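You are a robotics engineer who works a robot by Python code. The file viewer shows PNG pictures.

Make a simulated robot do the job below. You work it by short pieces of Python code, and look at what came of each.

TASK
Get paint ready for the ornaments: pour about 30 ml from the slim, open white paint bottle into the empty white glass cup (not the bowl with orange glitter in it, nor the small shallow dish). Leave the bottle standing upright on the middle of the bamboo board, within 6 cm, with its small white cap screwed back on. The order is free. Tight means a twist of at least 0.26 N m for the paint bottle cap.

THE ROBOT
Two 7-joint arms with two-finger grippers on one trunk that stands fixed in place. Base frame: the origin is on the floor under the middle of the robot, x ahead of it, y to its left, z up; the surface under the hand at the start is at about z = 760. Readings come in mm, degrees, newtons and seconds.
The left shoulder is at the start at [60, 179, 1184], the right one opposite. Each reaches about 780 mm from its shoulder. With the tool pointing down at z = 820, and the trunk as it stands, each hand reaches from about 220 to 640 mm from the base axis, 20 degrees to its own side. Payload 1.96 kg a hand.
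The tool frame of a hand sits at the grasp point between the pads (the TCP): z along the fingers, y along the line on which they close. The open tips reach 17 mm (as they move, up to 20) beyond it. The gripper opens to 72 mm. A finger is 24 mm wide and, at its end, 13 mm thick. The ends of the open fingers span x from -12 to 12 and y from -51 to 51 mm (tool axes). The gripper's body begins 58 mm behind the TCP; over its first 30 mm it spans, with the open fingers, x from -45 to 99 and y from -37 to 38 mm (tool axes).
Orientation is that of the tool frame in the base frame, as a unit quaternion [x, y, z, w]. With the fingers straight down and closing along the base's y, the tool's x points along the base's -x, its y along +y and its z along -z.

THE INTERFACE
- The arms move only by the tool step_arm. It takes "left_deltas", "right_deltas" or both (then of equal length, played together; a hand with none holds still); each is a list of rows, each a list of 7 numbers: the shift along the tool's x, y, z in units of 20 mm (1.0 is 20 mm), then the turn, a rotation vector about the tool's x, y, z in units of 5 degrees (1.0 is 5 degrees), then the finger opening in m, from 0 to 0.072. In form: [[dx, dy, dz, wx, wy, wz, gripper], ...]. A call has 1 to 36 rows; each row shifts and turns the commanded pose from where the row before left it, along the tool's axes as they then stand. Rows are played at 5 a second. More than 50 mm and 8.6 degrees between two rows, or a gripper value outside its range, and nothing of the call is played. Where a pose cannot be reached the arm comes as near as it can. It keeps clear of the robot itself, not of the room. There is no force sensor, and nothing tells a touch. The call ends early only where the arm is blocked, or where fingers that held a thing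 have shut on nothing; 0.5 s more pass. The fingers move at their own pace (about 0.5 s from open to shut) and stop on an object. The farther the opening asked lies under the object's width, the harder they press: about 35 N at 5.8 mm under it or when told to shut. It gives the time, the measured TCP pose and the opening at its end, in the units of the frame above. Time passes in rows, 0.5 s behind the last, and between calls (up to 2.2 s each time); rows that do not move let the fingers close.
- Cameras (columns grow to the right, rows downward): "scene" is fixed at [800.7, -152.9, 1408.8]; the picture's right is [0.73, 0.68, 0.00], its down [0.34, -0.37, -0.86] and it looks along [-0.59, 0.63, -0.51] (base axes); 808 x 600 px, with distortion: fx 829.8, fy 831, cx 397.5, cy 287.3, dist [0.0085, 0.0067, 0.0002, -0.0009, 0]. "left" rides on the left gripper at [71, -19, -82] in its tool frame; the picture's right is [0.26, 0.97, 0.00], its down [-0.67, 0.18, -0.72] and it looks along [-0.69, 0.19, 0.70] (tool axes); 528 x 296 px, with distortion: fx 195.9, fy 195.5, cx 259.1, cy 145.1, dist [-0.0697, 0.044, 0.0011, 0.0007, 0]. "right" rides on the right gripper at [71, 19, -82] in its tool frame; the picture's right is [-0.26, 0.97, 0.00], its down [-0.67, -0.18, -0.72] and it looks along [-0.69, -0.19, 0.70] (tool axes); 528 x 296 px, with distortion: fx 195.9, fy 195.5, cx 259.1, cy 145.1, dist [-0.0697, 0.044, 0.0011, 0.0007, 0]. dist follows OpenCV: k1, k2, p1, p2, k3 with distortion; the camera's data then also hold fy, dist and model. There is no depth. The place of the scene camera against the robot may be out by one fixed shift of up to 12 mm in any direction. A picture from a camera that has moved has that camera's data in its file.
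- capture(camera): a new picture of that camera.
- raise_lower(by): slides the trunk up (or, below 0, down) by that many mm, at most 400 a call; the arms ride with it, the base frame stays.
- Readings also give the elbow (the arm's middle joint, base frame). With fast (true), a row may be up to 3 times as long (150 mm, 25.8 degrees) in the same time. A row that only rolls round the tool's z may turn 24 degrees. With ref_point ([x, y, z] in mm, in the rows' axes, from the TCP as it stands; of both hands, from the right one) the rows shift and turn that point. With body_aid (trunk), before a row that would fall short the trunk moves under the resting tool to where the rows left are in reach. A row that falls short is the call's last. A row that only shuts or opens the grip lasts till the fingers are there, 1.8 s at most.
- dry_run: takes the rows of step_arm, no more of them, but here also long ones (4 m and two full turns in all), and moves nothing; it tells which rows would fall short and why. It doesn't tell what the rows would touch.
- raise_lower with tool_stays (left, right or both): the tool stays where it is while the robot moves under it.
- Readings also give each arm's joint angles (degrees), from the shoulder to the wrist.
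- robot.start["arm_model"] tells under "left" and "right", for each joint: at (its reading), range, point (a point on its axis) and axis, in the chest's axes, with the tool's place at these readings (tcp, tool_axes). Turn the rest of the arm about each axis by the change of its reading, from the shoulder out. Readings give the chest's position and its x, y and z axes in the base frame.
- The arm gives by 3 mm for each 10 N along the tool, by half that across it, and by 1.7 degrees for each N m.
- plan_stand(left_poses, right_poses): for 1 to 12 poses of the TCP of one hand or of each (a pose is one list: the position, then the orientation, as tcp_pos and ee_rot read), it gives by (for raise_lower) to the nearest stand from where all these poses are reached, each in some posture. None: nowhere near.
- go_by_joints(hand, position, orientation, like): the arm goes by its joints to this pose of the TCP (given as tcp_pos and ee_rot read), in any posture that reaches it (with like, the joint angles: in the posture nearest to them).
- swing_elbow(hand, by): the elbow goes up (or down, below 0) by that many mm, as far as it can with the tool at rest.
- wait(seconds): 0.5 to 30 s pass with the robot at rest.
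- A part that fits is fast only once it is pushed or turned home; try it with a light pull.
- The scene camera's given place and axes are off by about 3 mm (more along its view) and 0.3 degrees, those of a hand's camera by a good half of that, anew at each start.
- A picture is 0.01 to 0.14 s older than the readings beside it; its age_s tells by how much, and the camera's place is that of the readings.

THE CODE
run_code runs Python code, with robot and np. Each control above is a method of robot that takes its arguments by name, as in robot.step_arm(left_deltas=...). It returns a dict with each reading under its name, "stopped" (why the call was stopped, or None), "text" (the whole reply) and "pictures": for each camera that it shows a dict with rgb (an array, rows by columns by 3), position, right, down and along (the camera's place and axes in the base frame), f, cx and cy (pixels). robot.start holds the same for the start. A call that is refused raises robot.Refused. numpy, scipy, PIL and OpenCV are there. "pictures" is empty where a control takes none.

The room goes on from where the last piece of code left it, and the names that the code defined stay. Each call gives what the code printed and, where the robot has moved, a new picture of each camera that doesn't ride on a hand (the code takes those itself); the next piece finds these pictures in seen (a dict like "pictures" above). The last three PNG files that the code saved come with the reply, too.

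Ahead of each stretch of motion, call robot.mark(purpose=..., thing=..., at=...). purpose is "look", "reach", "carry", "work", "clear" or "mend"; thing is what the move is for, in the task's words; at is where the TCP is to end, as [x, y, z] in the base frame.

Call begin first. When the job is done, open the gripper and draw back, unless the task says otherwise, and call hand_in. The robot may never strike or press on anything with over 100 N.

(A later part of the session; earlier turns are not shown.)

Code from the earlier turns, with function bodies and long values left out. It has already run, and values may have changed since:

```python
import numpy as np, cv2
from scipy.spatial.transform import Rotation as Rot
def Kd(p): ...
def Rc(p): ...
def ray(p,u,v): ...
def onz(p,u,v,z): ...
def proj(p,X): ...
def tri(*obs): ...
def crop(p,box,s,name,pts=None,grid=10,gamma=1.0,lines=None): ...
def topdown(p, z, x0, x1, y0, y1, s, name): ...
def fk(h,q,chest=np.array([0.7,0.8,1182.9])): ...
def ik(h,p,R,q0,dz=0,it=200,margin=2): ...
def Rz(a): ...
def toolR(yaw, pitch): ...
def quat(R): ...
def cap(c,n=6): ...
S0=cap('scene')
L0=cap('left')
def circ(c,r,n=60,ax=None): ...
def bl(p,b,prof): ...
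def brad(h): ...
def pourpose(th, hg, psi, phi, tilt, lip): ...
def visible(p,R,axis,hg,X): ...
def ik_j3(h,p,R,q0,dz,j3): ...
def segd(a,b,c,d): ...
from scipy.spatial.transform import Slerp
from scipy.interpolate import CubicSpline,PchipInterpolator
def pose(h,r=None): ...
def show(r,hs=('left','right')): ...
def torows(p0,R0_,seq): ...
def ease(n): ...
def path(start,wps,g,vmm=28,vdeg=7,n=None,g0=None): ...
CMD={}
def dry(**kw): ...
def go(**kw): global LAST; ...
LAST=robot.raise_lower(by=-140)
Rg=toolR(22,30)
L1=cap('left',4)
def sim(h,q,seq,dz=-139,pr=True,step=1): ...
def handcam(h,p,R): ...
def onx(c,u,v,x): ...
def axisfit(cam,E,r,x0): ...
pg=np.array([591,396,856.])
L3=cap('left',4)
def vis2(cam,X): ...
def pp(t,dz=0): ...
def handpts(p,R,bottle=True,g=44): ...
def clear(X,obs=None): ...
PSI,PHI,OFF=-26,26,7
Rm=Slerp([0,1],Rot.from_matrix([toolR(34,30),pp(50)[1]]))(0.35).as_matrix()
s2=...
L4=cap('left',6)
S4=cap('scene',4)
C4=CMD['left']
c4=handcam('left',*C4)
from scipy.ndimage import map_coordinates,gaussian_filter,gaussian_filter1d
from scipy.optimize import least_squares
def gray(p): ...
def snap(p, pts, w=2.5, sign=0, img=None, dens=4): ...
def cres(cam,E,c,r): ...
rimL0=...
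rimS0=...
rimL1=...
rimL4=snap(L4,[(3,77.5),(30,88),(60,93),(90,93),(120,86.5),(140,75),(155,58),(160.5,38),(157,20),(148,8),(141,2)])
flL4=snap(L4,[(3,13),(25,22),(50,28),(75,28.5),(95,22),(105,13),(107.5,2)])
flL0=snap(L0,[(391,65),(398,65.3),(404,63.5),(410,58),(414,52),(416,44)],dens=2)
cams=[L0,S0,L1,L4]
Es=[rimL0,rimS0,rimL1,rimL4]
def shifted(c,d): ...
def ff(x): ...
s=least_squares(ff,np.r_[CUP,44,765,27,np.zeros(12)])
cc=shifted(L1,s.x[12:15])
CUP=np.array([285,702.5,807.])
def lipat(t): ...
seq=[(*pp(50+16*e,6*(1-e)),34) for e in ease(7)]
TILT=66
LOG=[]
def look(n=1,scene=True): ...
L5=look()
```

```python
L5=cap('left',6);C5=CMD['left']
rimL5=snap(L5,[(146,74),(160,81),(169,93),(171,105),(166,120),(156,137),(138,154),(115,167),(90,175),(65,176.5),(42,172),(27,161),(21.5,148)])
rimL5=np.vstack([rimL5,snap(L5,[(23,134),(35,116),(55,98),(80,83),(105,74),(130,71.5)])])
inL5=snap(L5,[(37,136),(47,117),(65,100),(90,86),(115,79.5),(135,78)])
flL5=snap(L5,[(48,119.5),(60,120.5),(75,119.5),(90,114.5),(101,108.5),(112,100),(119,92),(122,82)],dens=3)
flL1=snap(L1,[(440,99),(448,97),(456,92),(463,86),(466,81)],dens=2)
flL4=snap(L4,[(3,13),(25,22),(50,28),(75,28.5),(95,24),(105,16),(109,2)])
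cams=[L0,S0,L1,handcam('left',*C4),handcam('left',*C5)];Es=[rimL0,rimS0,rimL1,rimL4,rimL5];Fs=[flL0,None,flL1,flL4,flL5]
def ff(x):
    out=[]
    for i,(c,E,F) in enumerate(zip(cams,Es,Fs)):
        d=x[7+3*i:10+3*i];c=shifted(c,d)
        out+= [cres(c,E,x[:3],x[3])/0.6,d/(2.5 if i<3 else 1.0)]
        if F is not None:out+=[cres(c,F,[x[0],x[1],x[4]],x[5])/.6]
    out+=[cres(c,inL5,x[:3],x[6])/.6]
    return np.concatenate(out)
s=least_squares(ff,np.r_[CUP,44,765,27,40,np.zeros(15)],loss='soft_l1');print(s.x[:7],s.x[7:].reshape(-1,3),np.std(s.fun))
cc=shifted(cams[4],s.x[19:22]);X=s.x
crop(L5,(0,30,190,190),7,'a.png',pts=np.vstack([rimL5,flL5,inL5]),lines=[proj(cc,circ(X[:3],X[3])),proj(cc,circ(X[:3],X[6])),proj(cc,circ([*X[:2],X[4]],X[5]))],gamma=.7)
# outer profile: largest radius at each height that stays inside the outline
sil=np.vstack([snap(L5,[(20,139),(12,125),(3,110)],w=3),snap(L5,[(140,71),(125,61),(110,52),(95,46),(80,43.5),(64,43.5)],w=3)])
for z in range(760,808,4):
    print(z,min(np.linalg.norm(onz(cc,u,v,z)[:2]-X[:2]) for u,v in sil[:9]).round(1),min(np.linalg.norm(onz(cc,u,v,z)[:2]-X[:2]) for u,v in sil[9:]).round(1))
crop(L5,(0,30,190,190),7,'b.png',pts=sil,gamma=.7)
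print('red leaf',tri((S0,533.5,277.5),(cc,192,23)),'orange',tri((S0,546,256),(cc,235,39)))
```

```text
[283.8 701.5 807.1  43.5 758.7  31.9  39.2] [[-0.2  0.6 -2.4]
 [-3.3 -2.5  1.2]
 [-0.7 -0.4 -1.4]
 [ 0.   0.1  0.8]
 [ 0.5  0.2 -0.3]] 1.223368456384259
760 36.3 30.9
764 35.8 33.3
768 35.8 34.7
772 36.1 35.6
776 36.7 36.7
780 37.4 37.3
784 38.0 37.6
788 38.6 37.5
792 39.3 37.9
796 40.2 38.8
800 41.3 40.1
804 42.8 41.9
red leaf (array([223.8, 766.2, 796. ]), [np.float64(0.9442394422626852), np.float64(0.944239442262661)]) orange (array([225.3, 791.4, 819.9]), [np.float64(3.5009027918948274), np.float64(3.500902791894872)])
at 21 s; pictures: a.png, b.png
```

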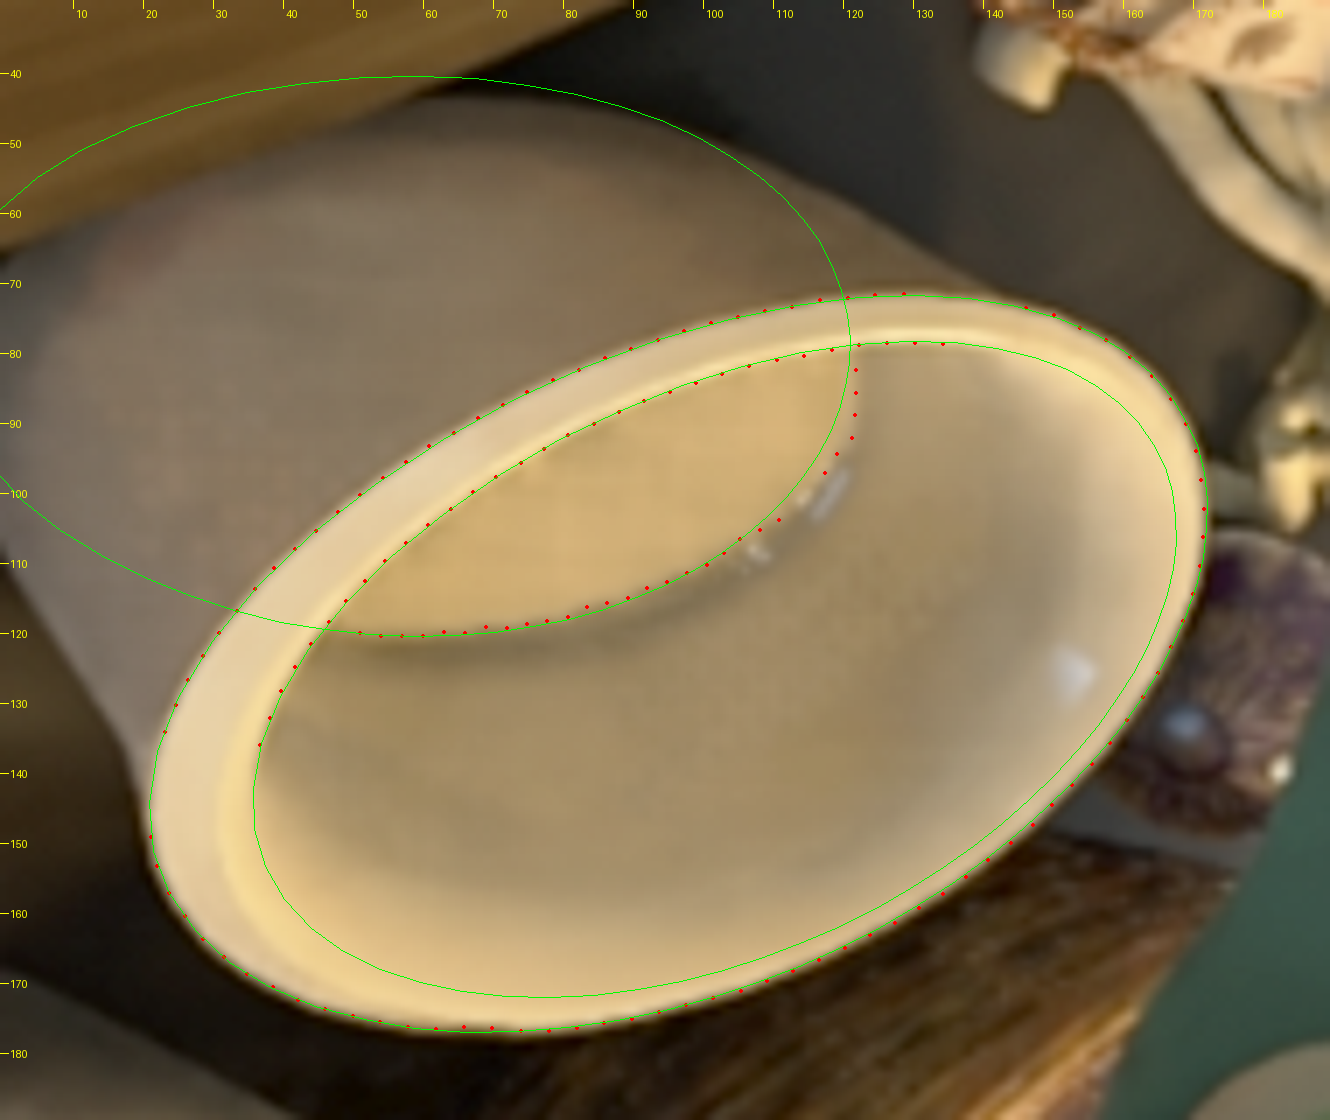

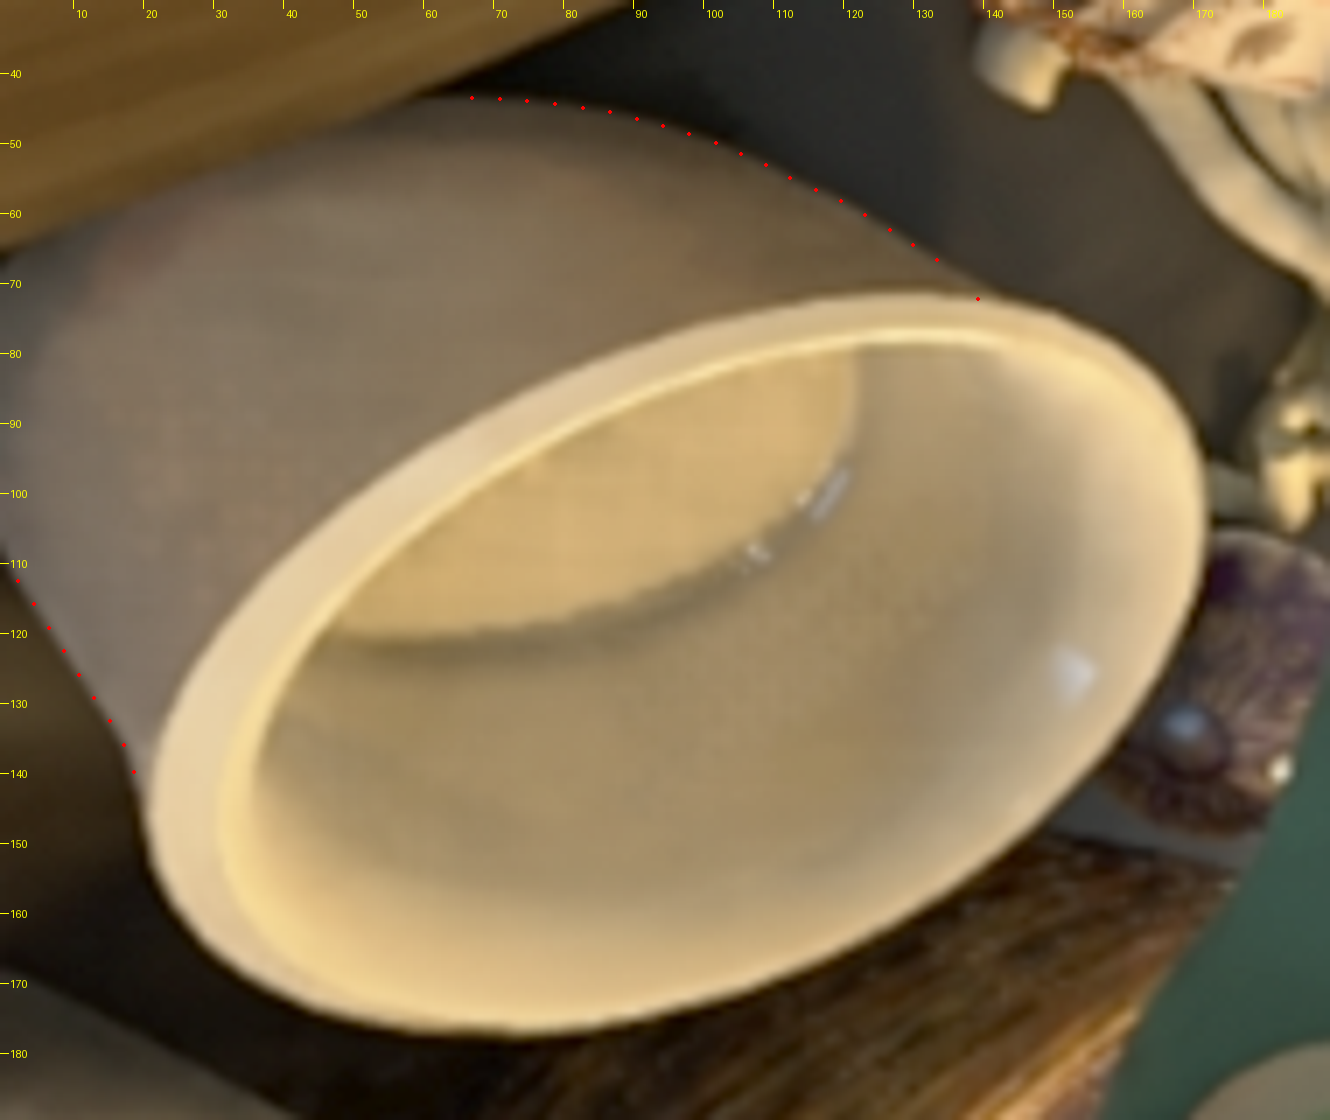

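```python
CUP=np.array([283.8,701.5,807.1]);OFF=11
def tilt_to(t,n):
    global TILT
    p0,R0_=CMD['left'];d=p0-pp(TILT)[0]
    seq=[]
    for e in (ease(n) if n>2 else np.arange(1,n+1)/n):
        p,R=pp(TILT+(t-TILT)*e);seq.append((p+d*(1-e),R,34))
    go(left=seq);TILT=t
# retained volume model
hs=np.arange(1.5,146,.5)+.25;ri=brad(hs)-1.0
def keep(t,head=0):
    t=np.radians(t);lev=-8.5+((146-hs)*np.cos(t)+head)/np.sin(t);a=np.clip(lev/ri,-1,1)
    return (ri**2*(np.arccos(-a)+a*np.sqrt(1-a*a))).sum()*.5/1000
print([(t,round(keep(t))) for t in range(66,100,2)])
tilt_to(73,5);L=look()
```

```text
[(66, 157), (68, 154), (70, 151), (72, 146), (74, 141), (76, 134), (78, 125), (80, 113), (82, 99), (84, 85), (86, 70), (88, 55), (90, 41), (92, 28), (94, 17), (96, 9), (98, 5)]
t 22.3 stopped None chest [1.4, 1.5, 1042.6]
left [236.8, 739.5, 874.8] [-0.016, 0.867, 0.497, 0.017] 40.9 [15.8, 84.9, -74.2, 97.0, 138.6, 25.1, -147.7] [310.1, 285.2, 1057.9]
 err [ 1.4 -0.1  1. ] [ 0.3 -0.1 -0.1]
at 23 s; pictures: scene, a.png, b.png
```

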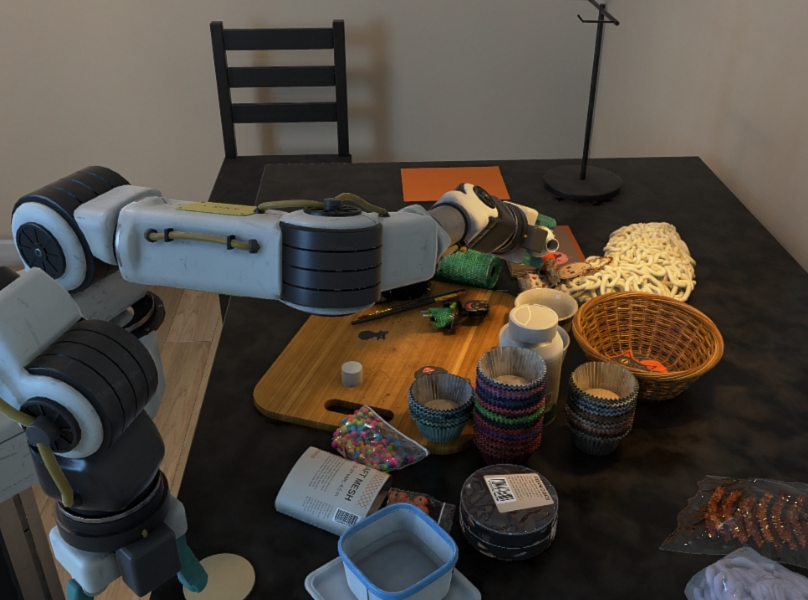

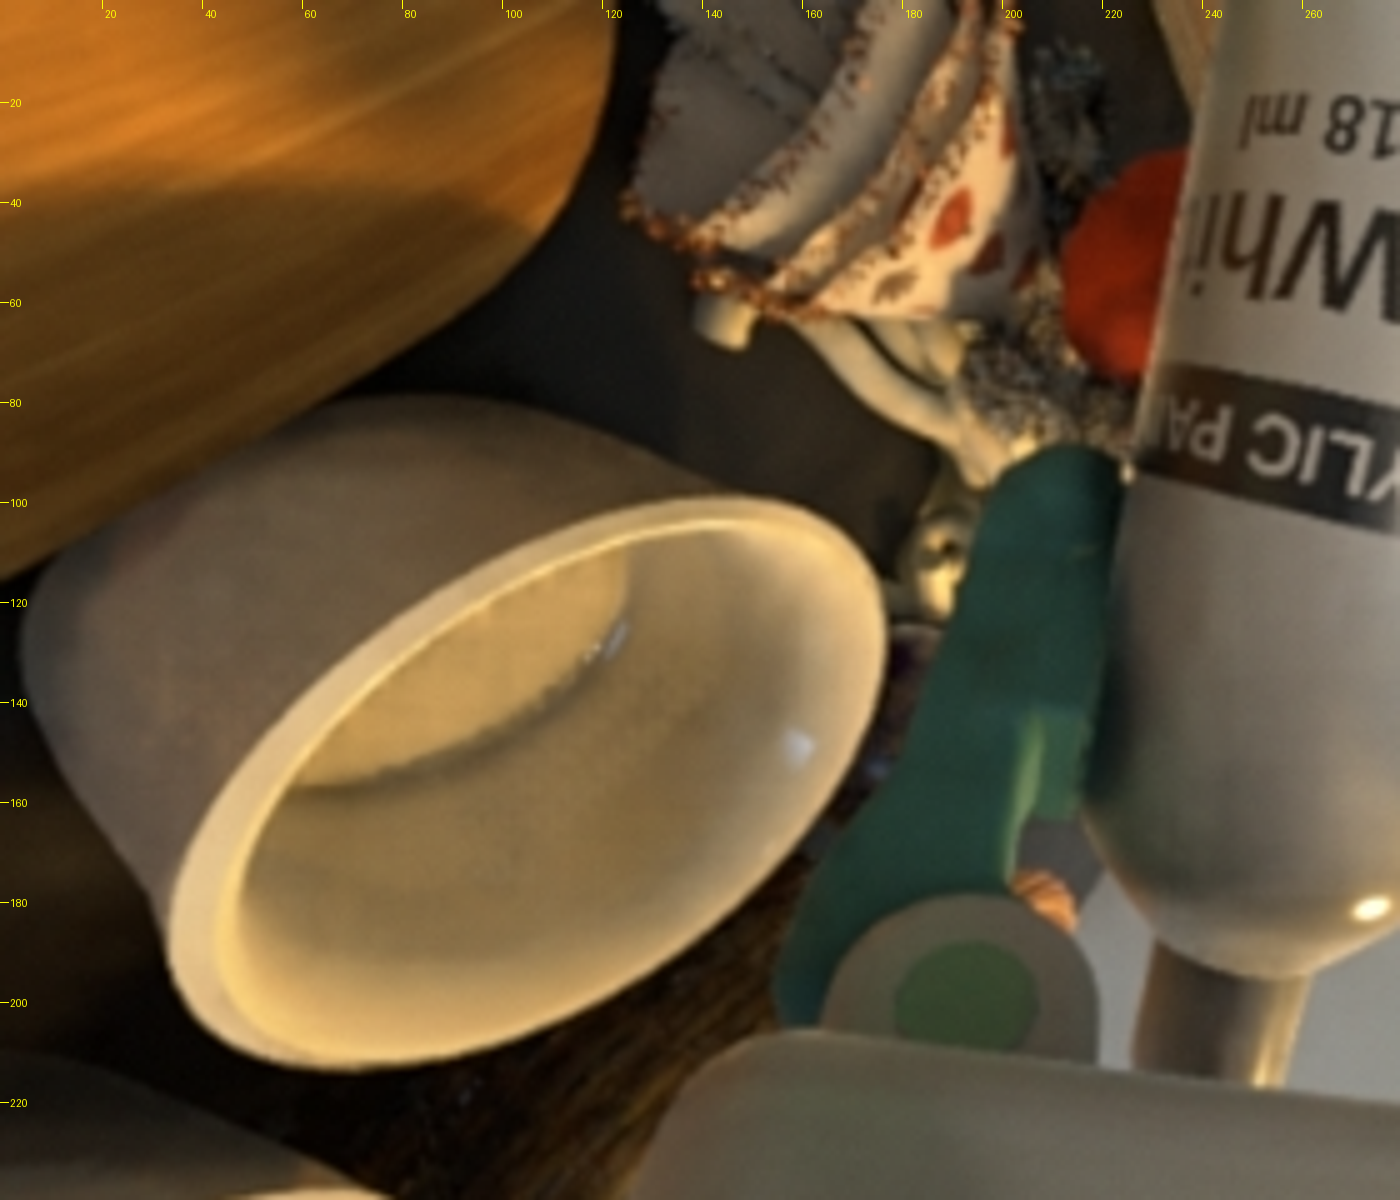

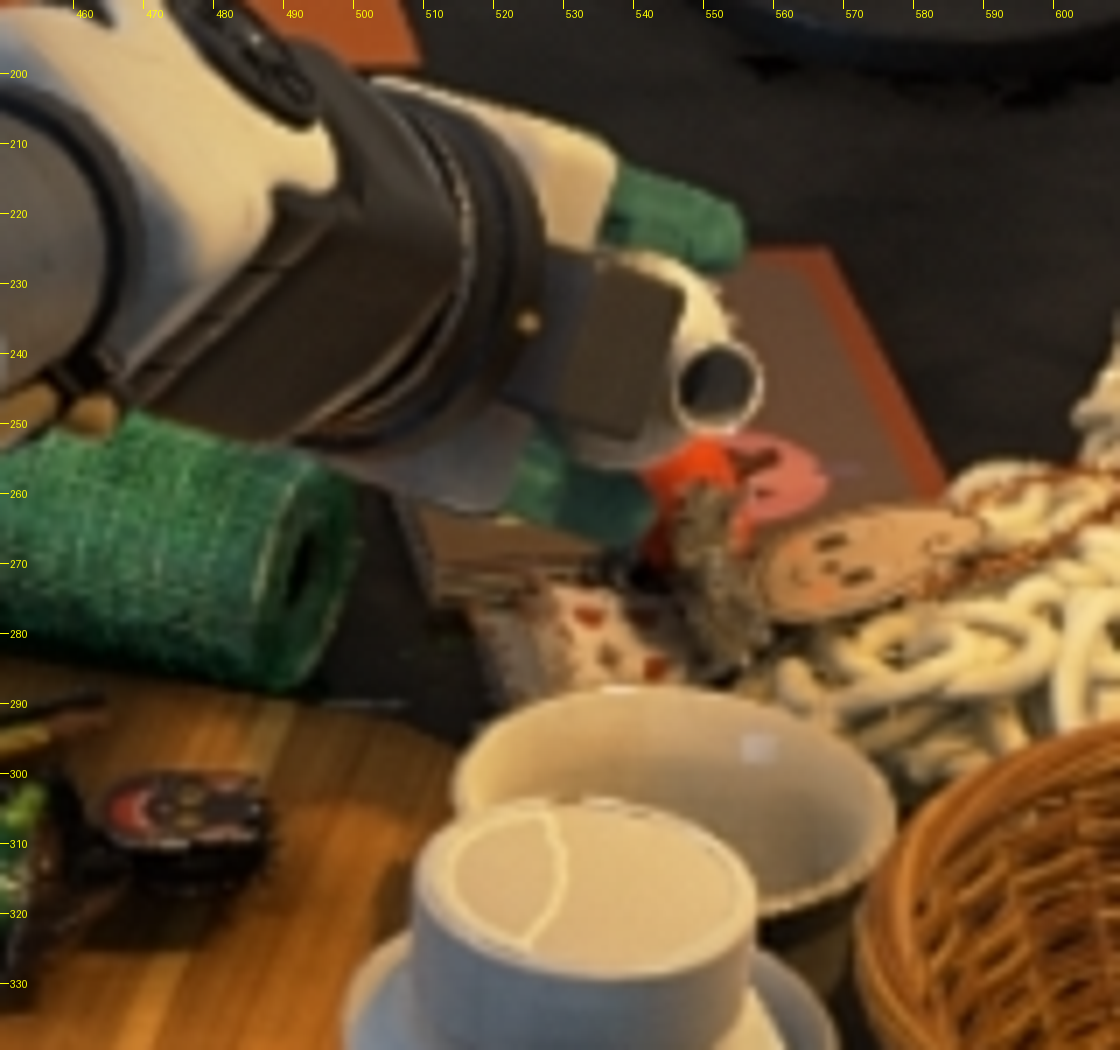

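```python
tilt_to(77.5,4);L=look()
```

```text
t 24.1 stopped None chest [1.8, 2.3, 1046.8]
left [235.7, 741.0, 866.7] [0.002, 0.86, 0.511, -0.013] 40.9 [13.8, 92.5, -77.5, 96.2, 139.1, 24.2, -143.5] [313.1, 274.7, 1028.4]
 err [0.7 1.3 0.1] [ 0.1 -0.1 -0.2]
at 26 s; pictures: scene, a.png, b.png
```

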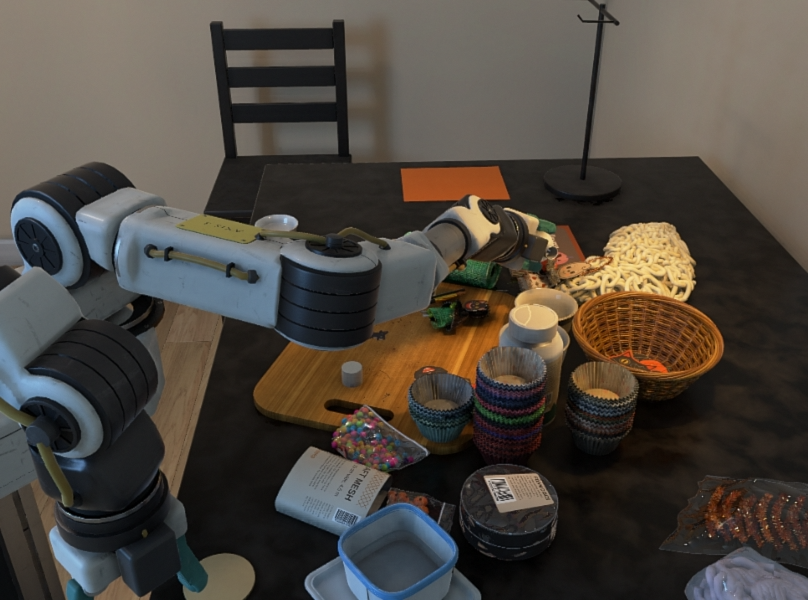

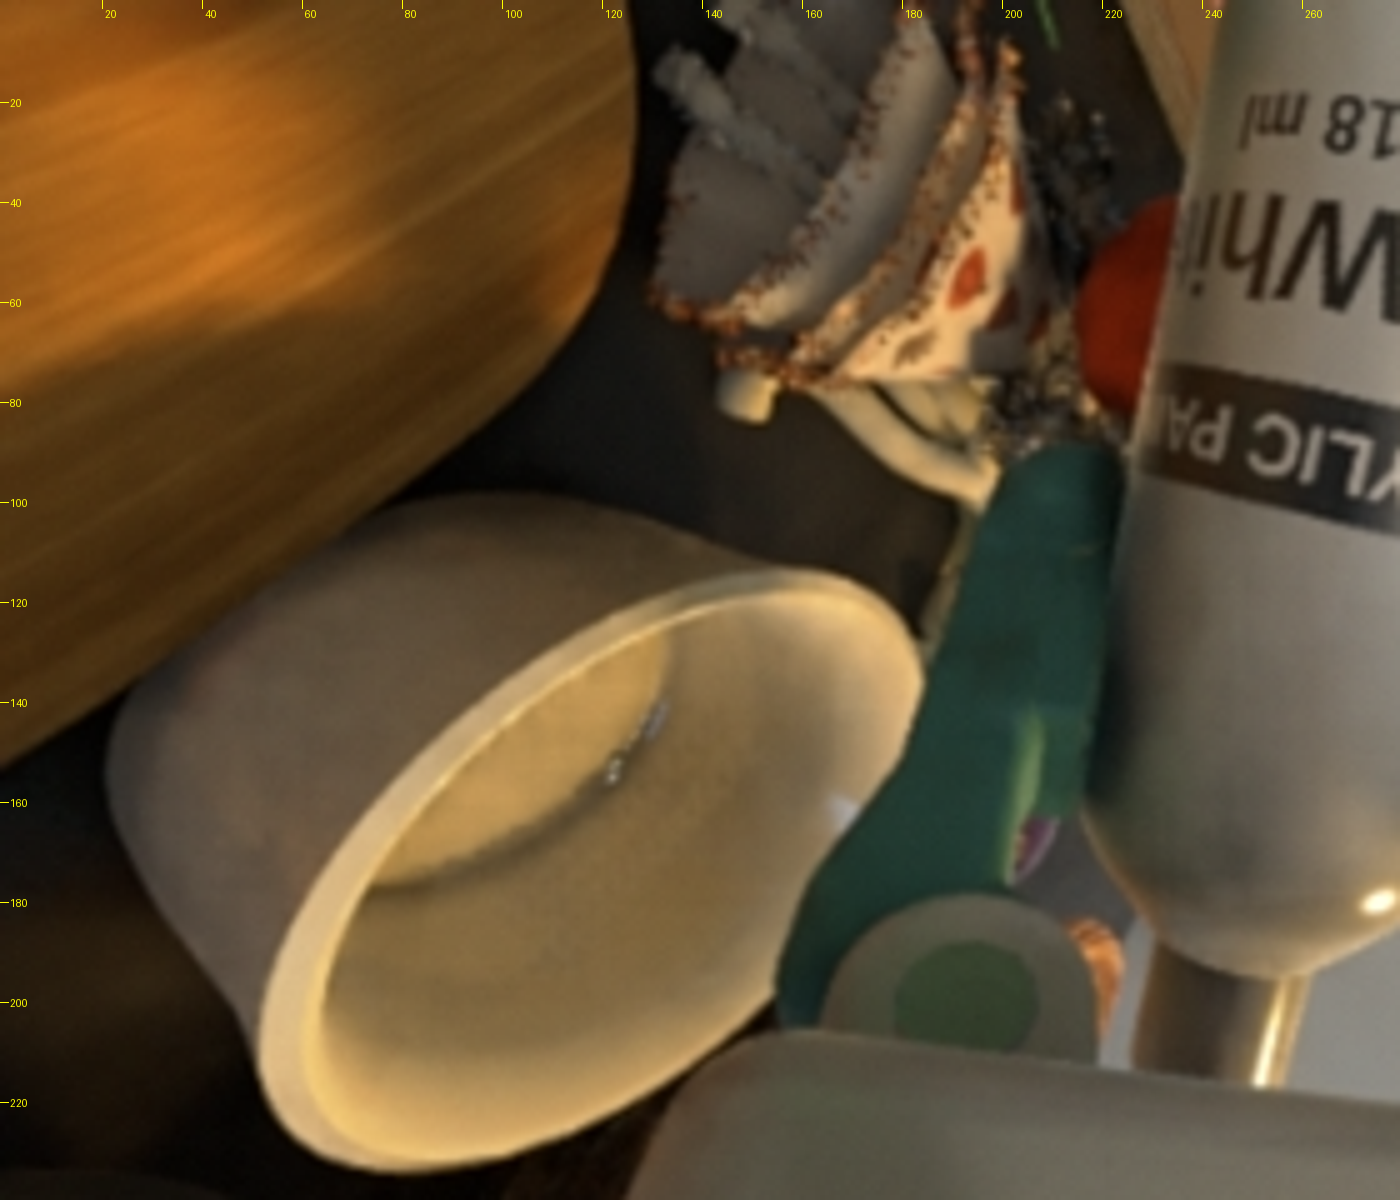

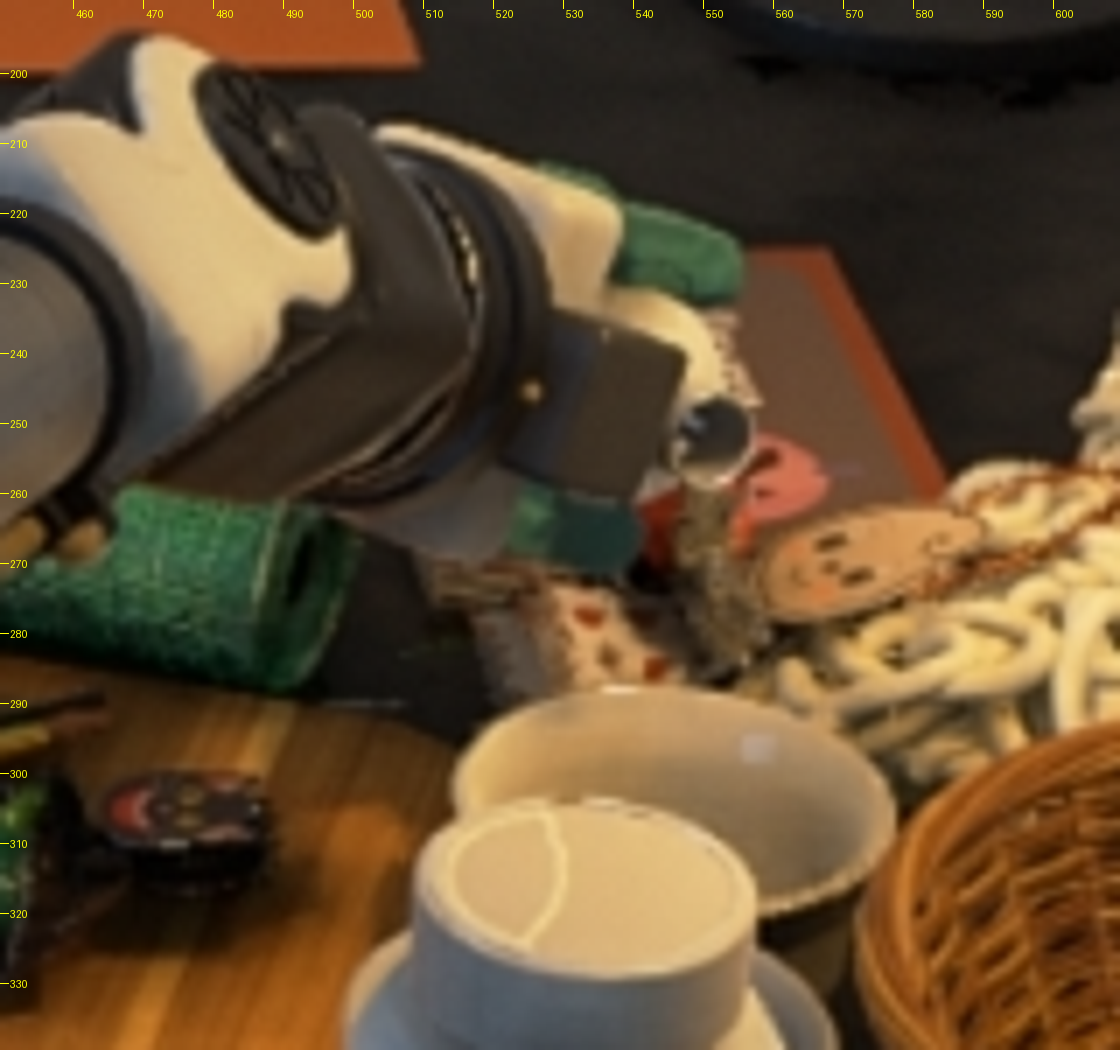

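```python
def lipat(t):
    z=max(846-8.3*np.sin(np.radians(t))+146*np.cos(np.radians(t)),863)
    return np.array([*(CUP+Rz(PSI)@np.array([-9,OFF+2,0]))[:2],z])
tilt_to(81,4);L=look()
```

```text
t 29.6 stopped None chest [1.8, 2.3, 1046.8]
left [235.9, 740.1, 864.6] [0.015, 0.852, 0.523, -0.036] 40.9 [12.7, 95.1, -78.1, 95.9, 140.0, 22.1, -144.0] [313.4, 274.4, 1019.4]
 err [0.9 0.3 1.4] [ 0.2 -0.2 -0.1]
at 31 s; pictures: scene, a.png, b.png
```

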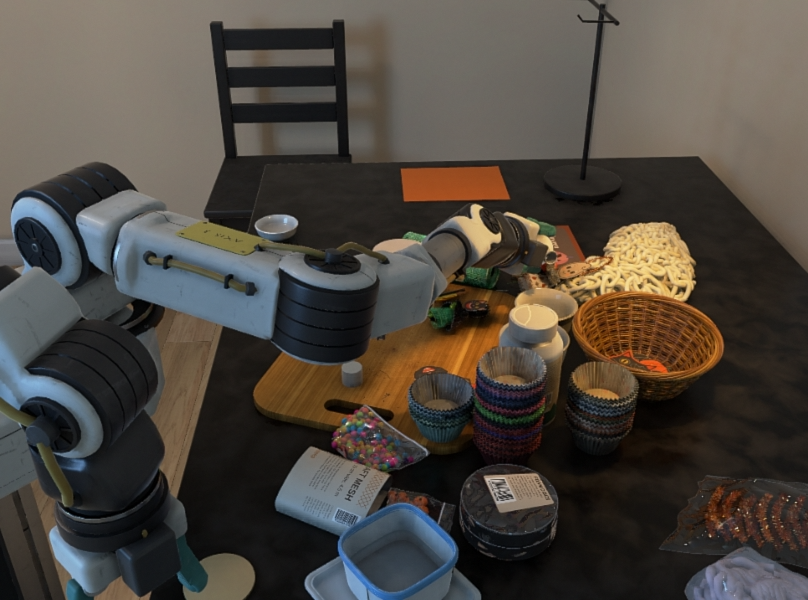

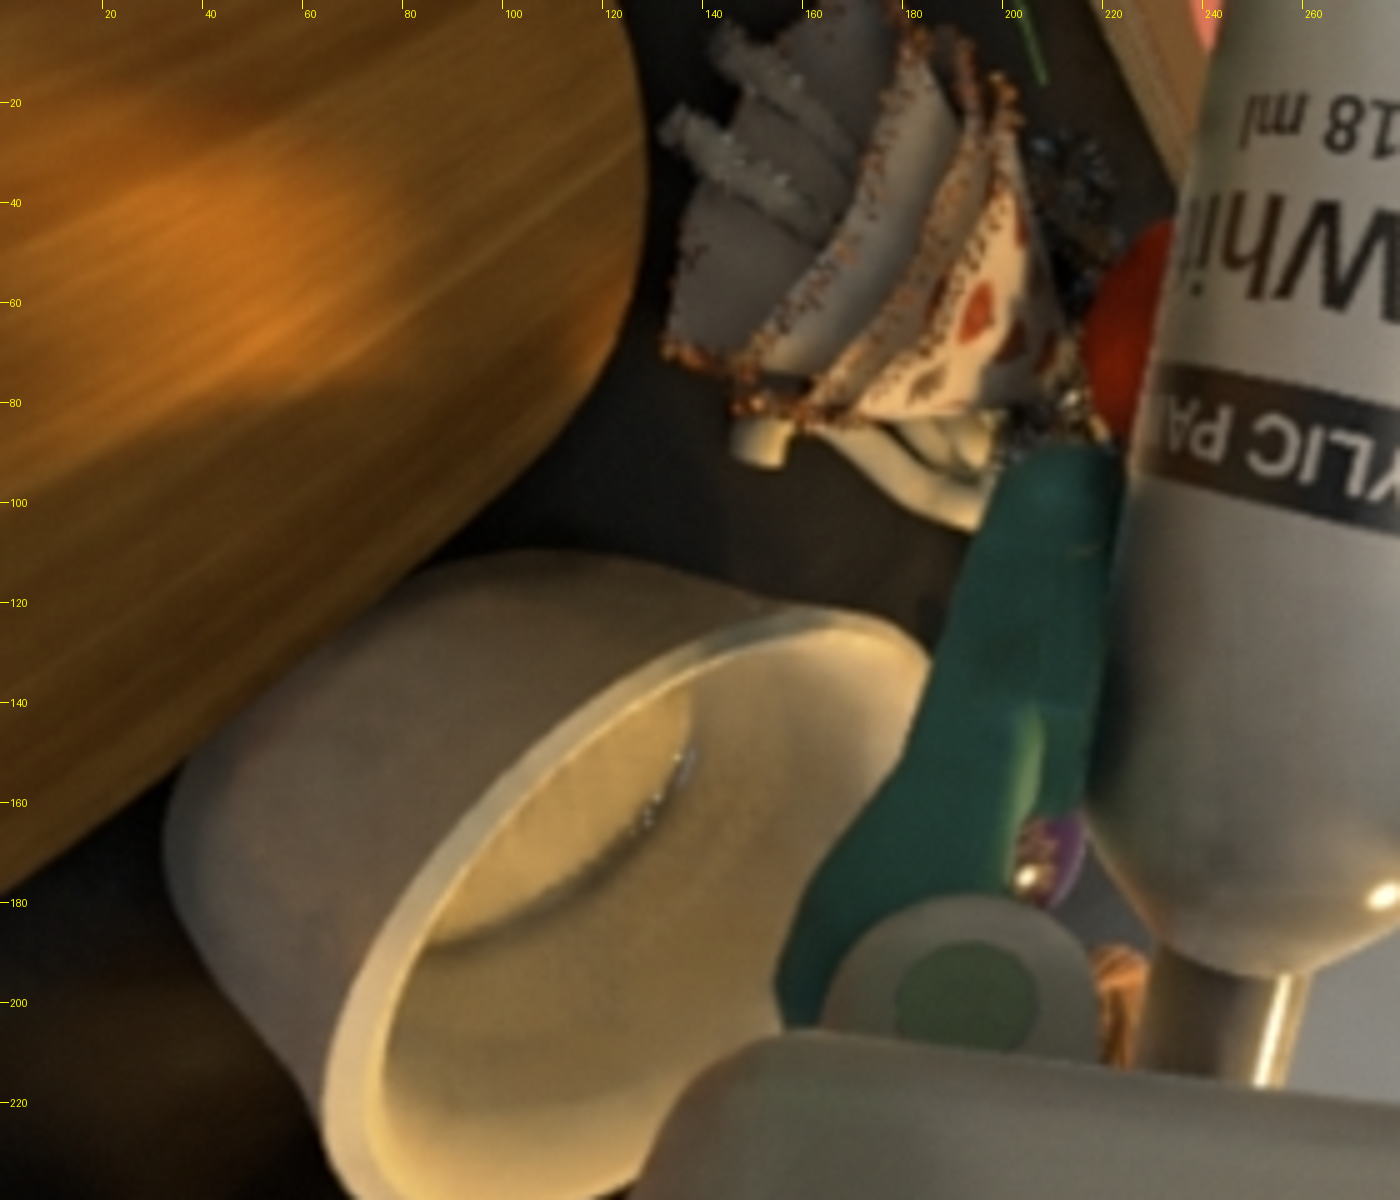

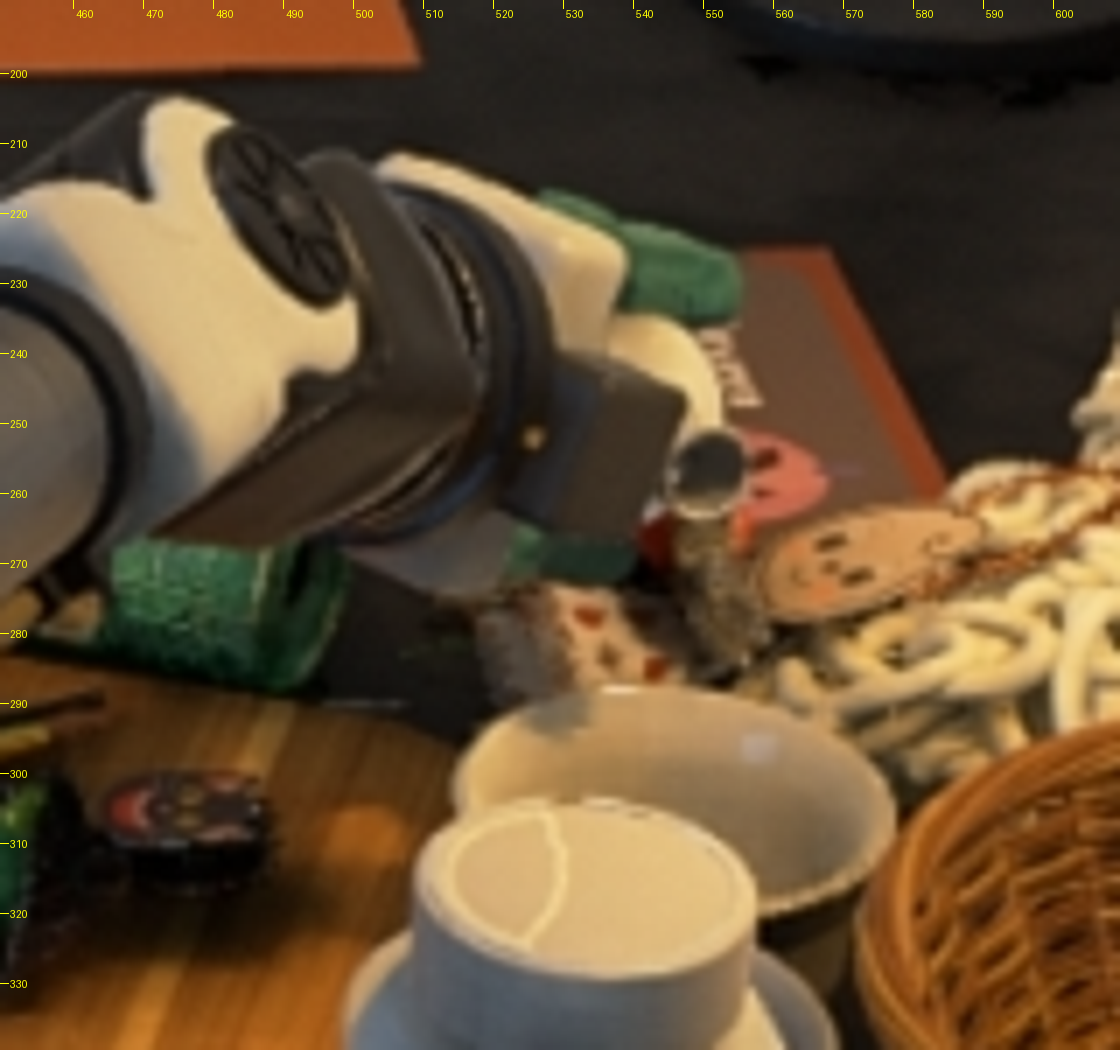

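```python
tilt_to(84,3);L=look()
```

```text
t 32.6 stopped None chest [1.7, 2.2, 1046.8]
left [237.3, 740.2, 867.7] [0.027, 0.845, 0.531, -0.058] 40.9 [12.0, 96.2, -78.7, 95.8, 139.3, 20.4, -144.4] [317.3, 264.6, 1013.6]
 err [2.3 0.5 1.8] [ 0. -0. -0.]
at 33 s; pictures: scene, a.png, b.png
```

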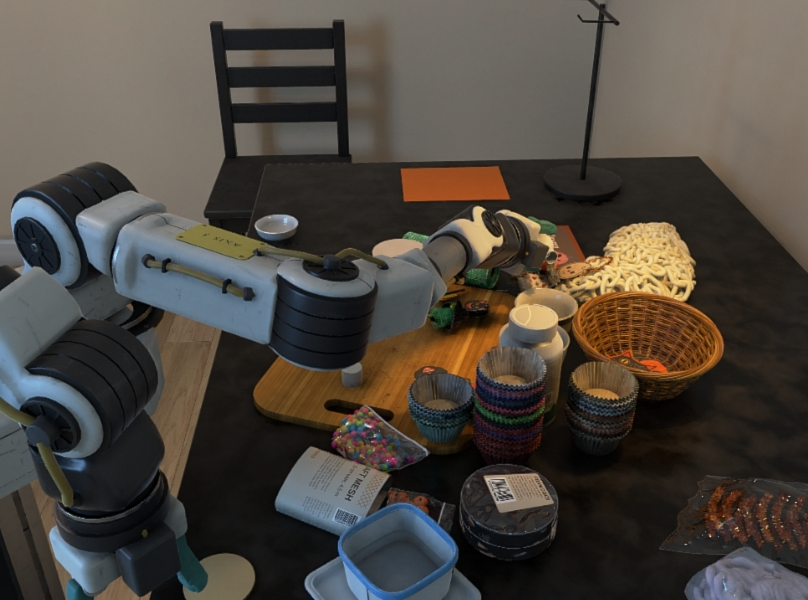

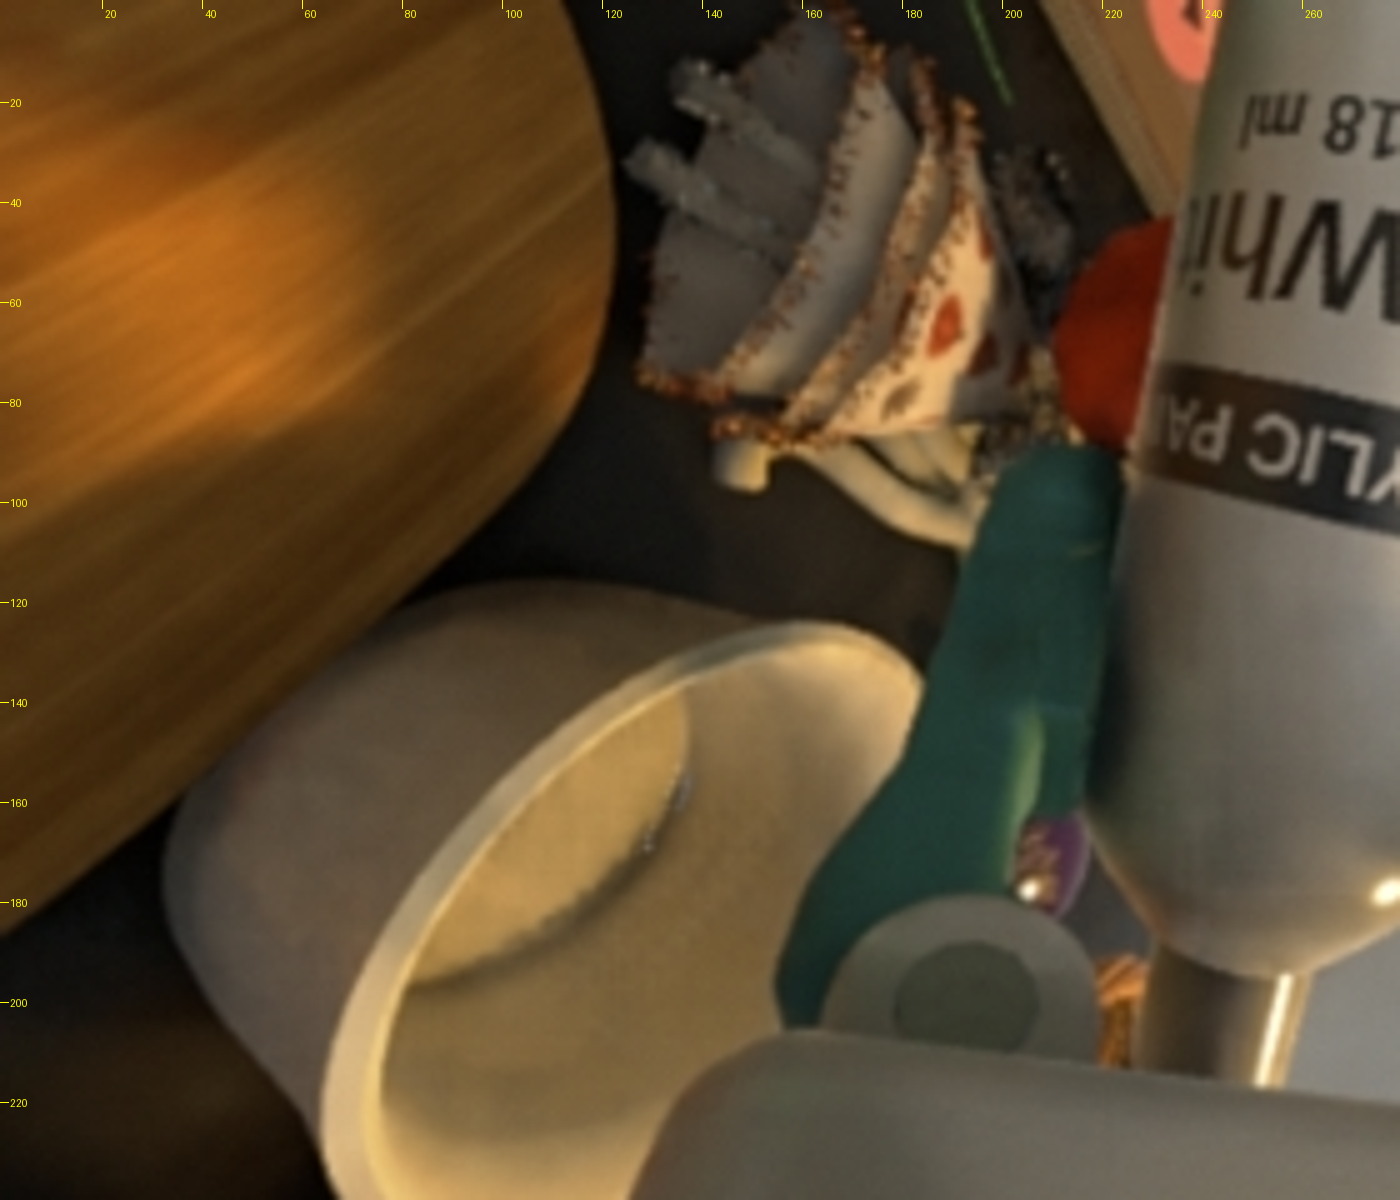

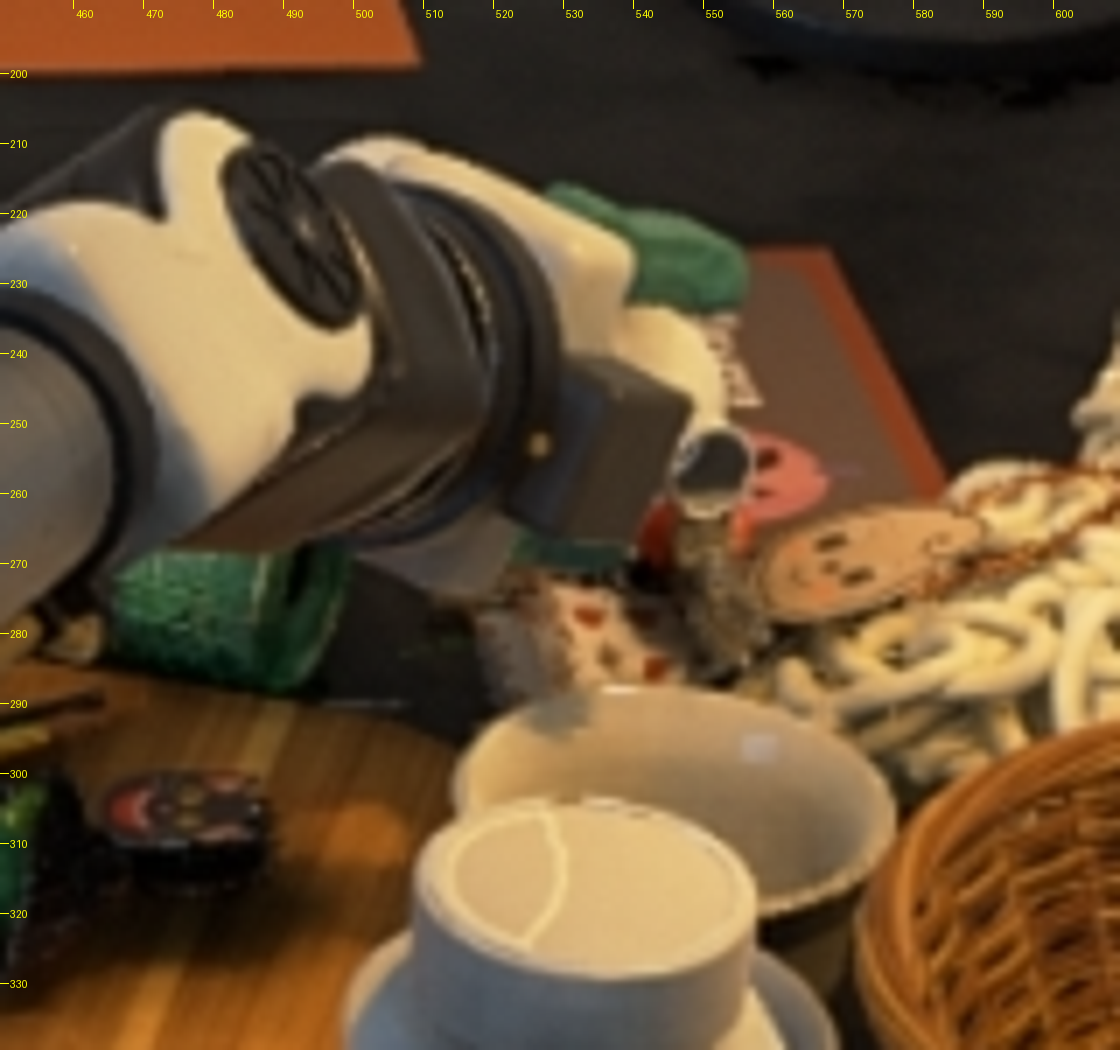

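```python
def lipat(t):
    z=max(846-8.3*np.sin(np.radians(t))+146*np.cos(np.radians(t)),859)
    return np.array([*(CUP+Rz(PSI)@np.array([-6,OFF+2,0]))[:2],z])
tilt_to(87,3);L=look()
```

```text
t 33.5 stopped None chest [1.5, 0.7, 1044.6]
left [238.1, 736.4, 865.5] [0.039, 0.837, 0.541, -0.078] 40.9 [10.5, 98.9, -80.3, 95.6, 136.6, 19.1, -140.9] [317.5, 262.0, 998.9]
 err [ 0.2 -1.9  0.9] [ 0.2 -0.1 -0.1]
at 35 s; pictures: scene, a.png, b.png
```

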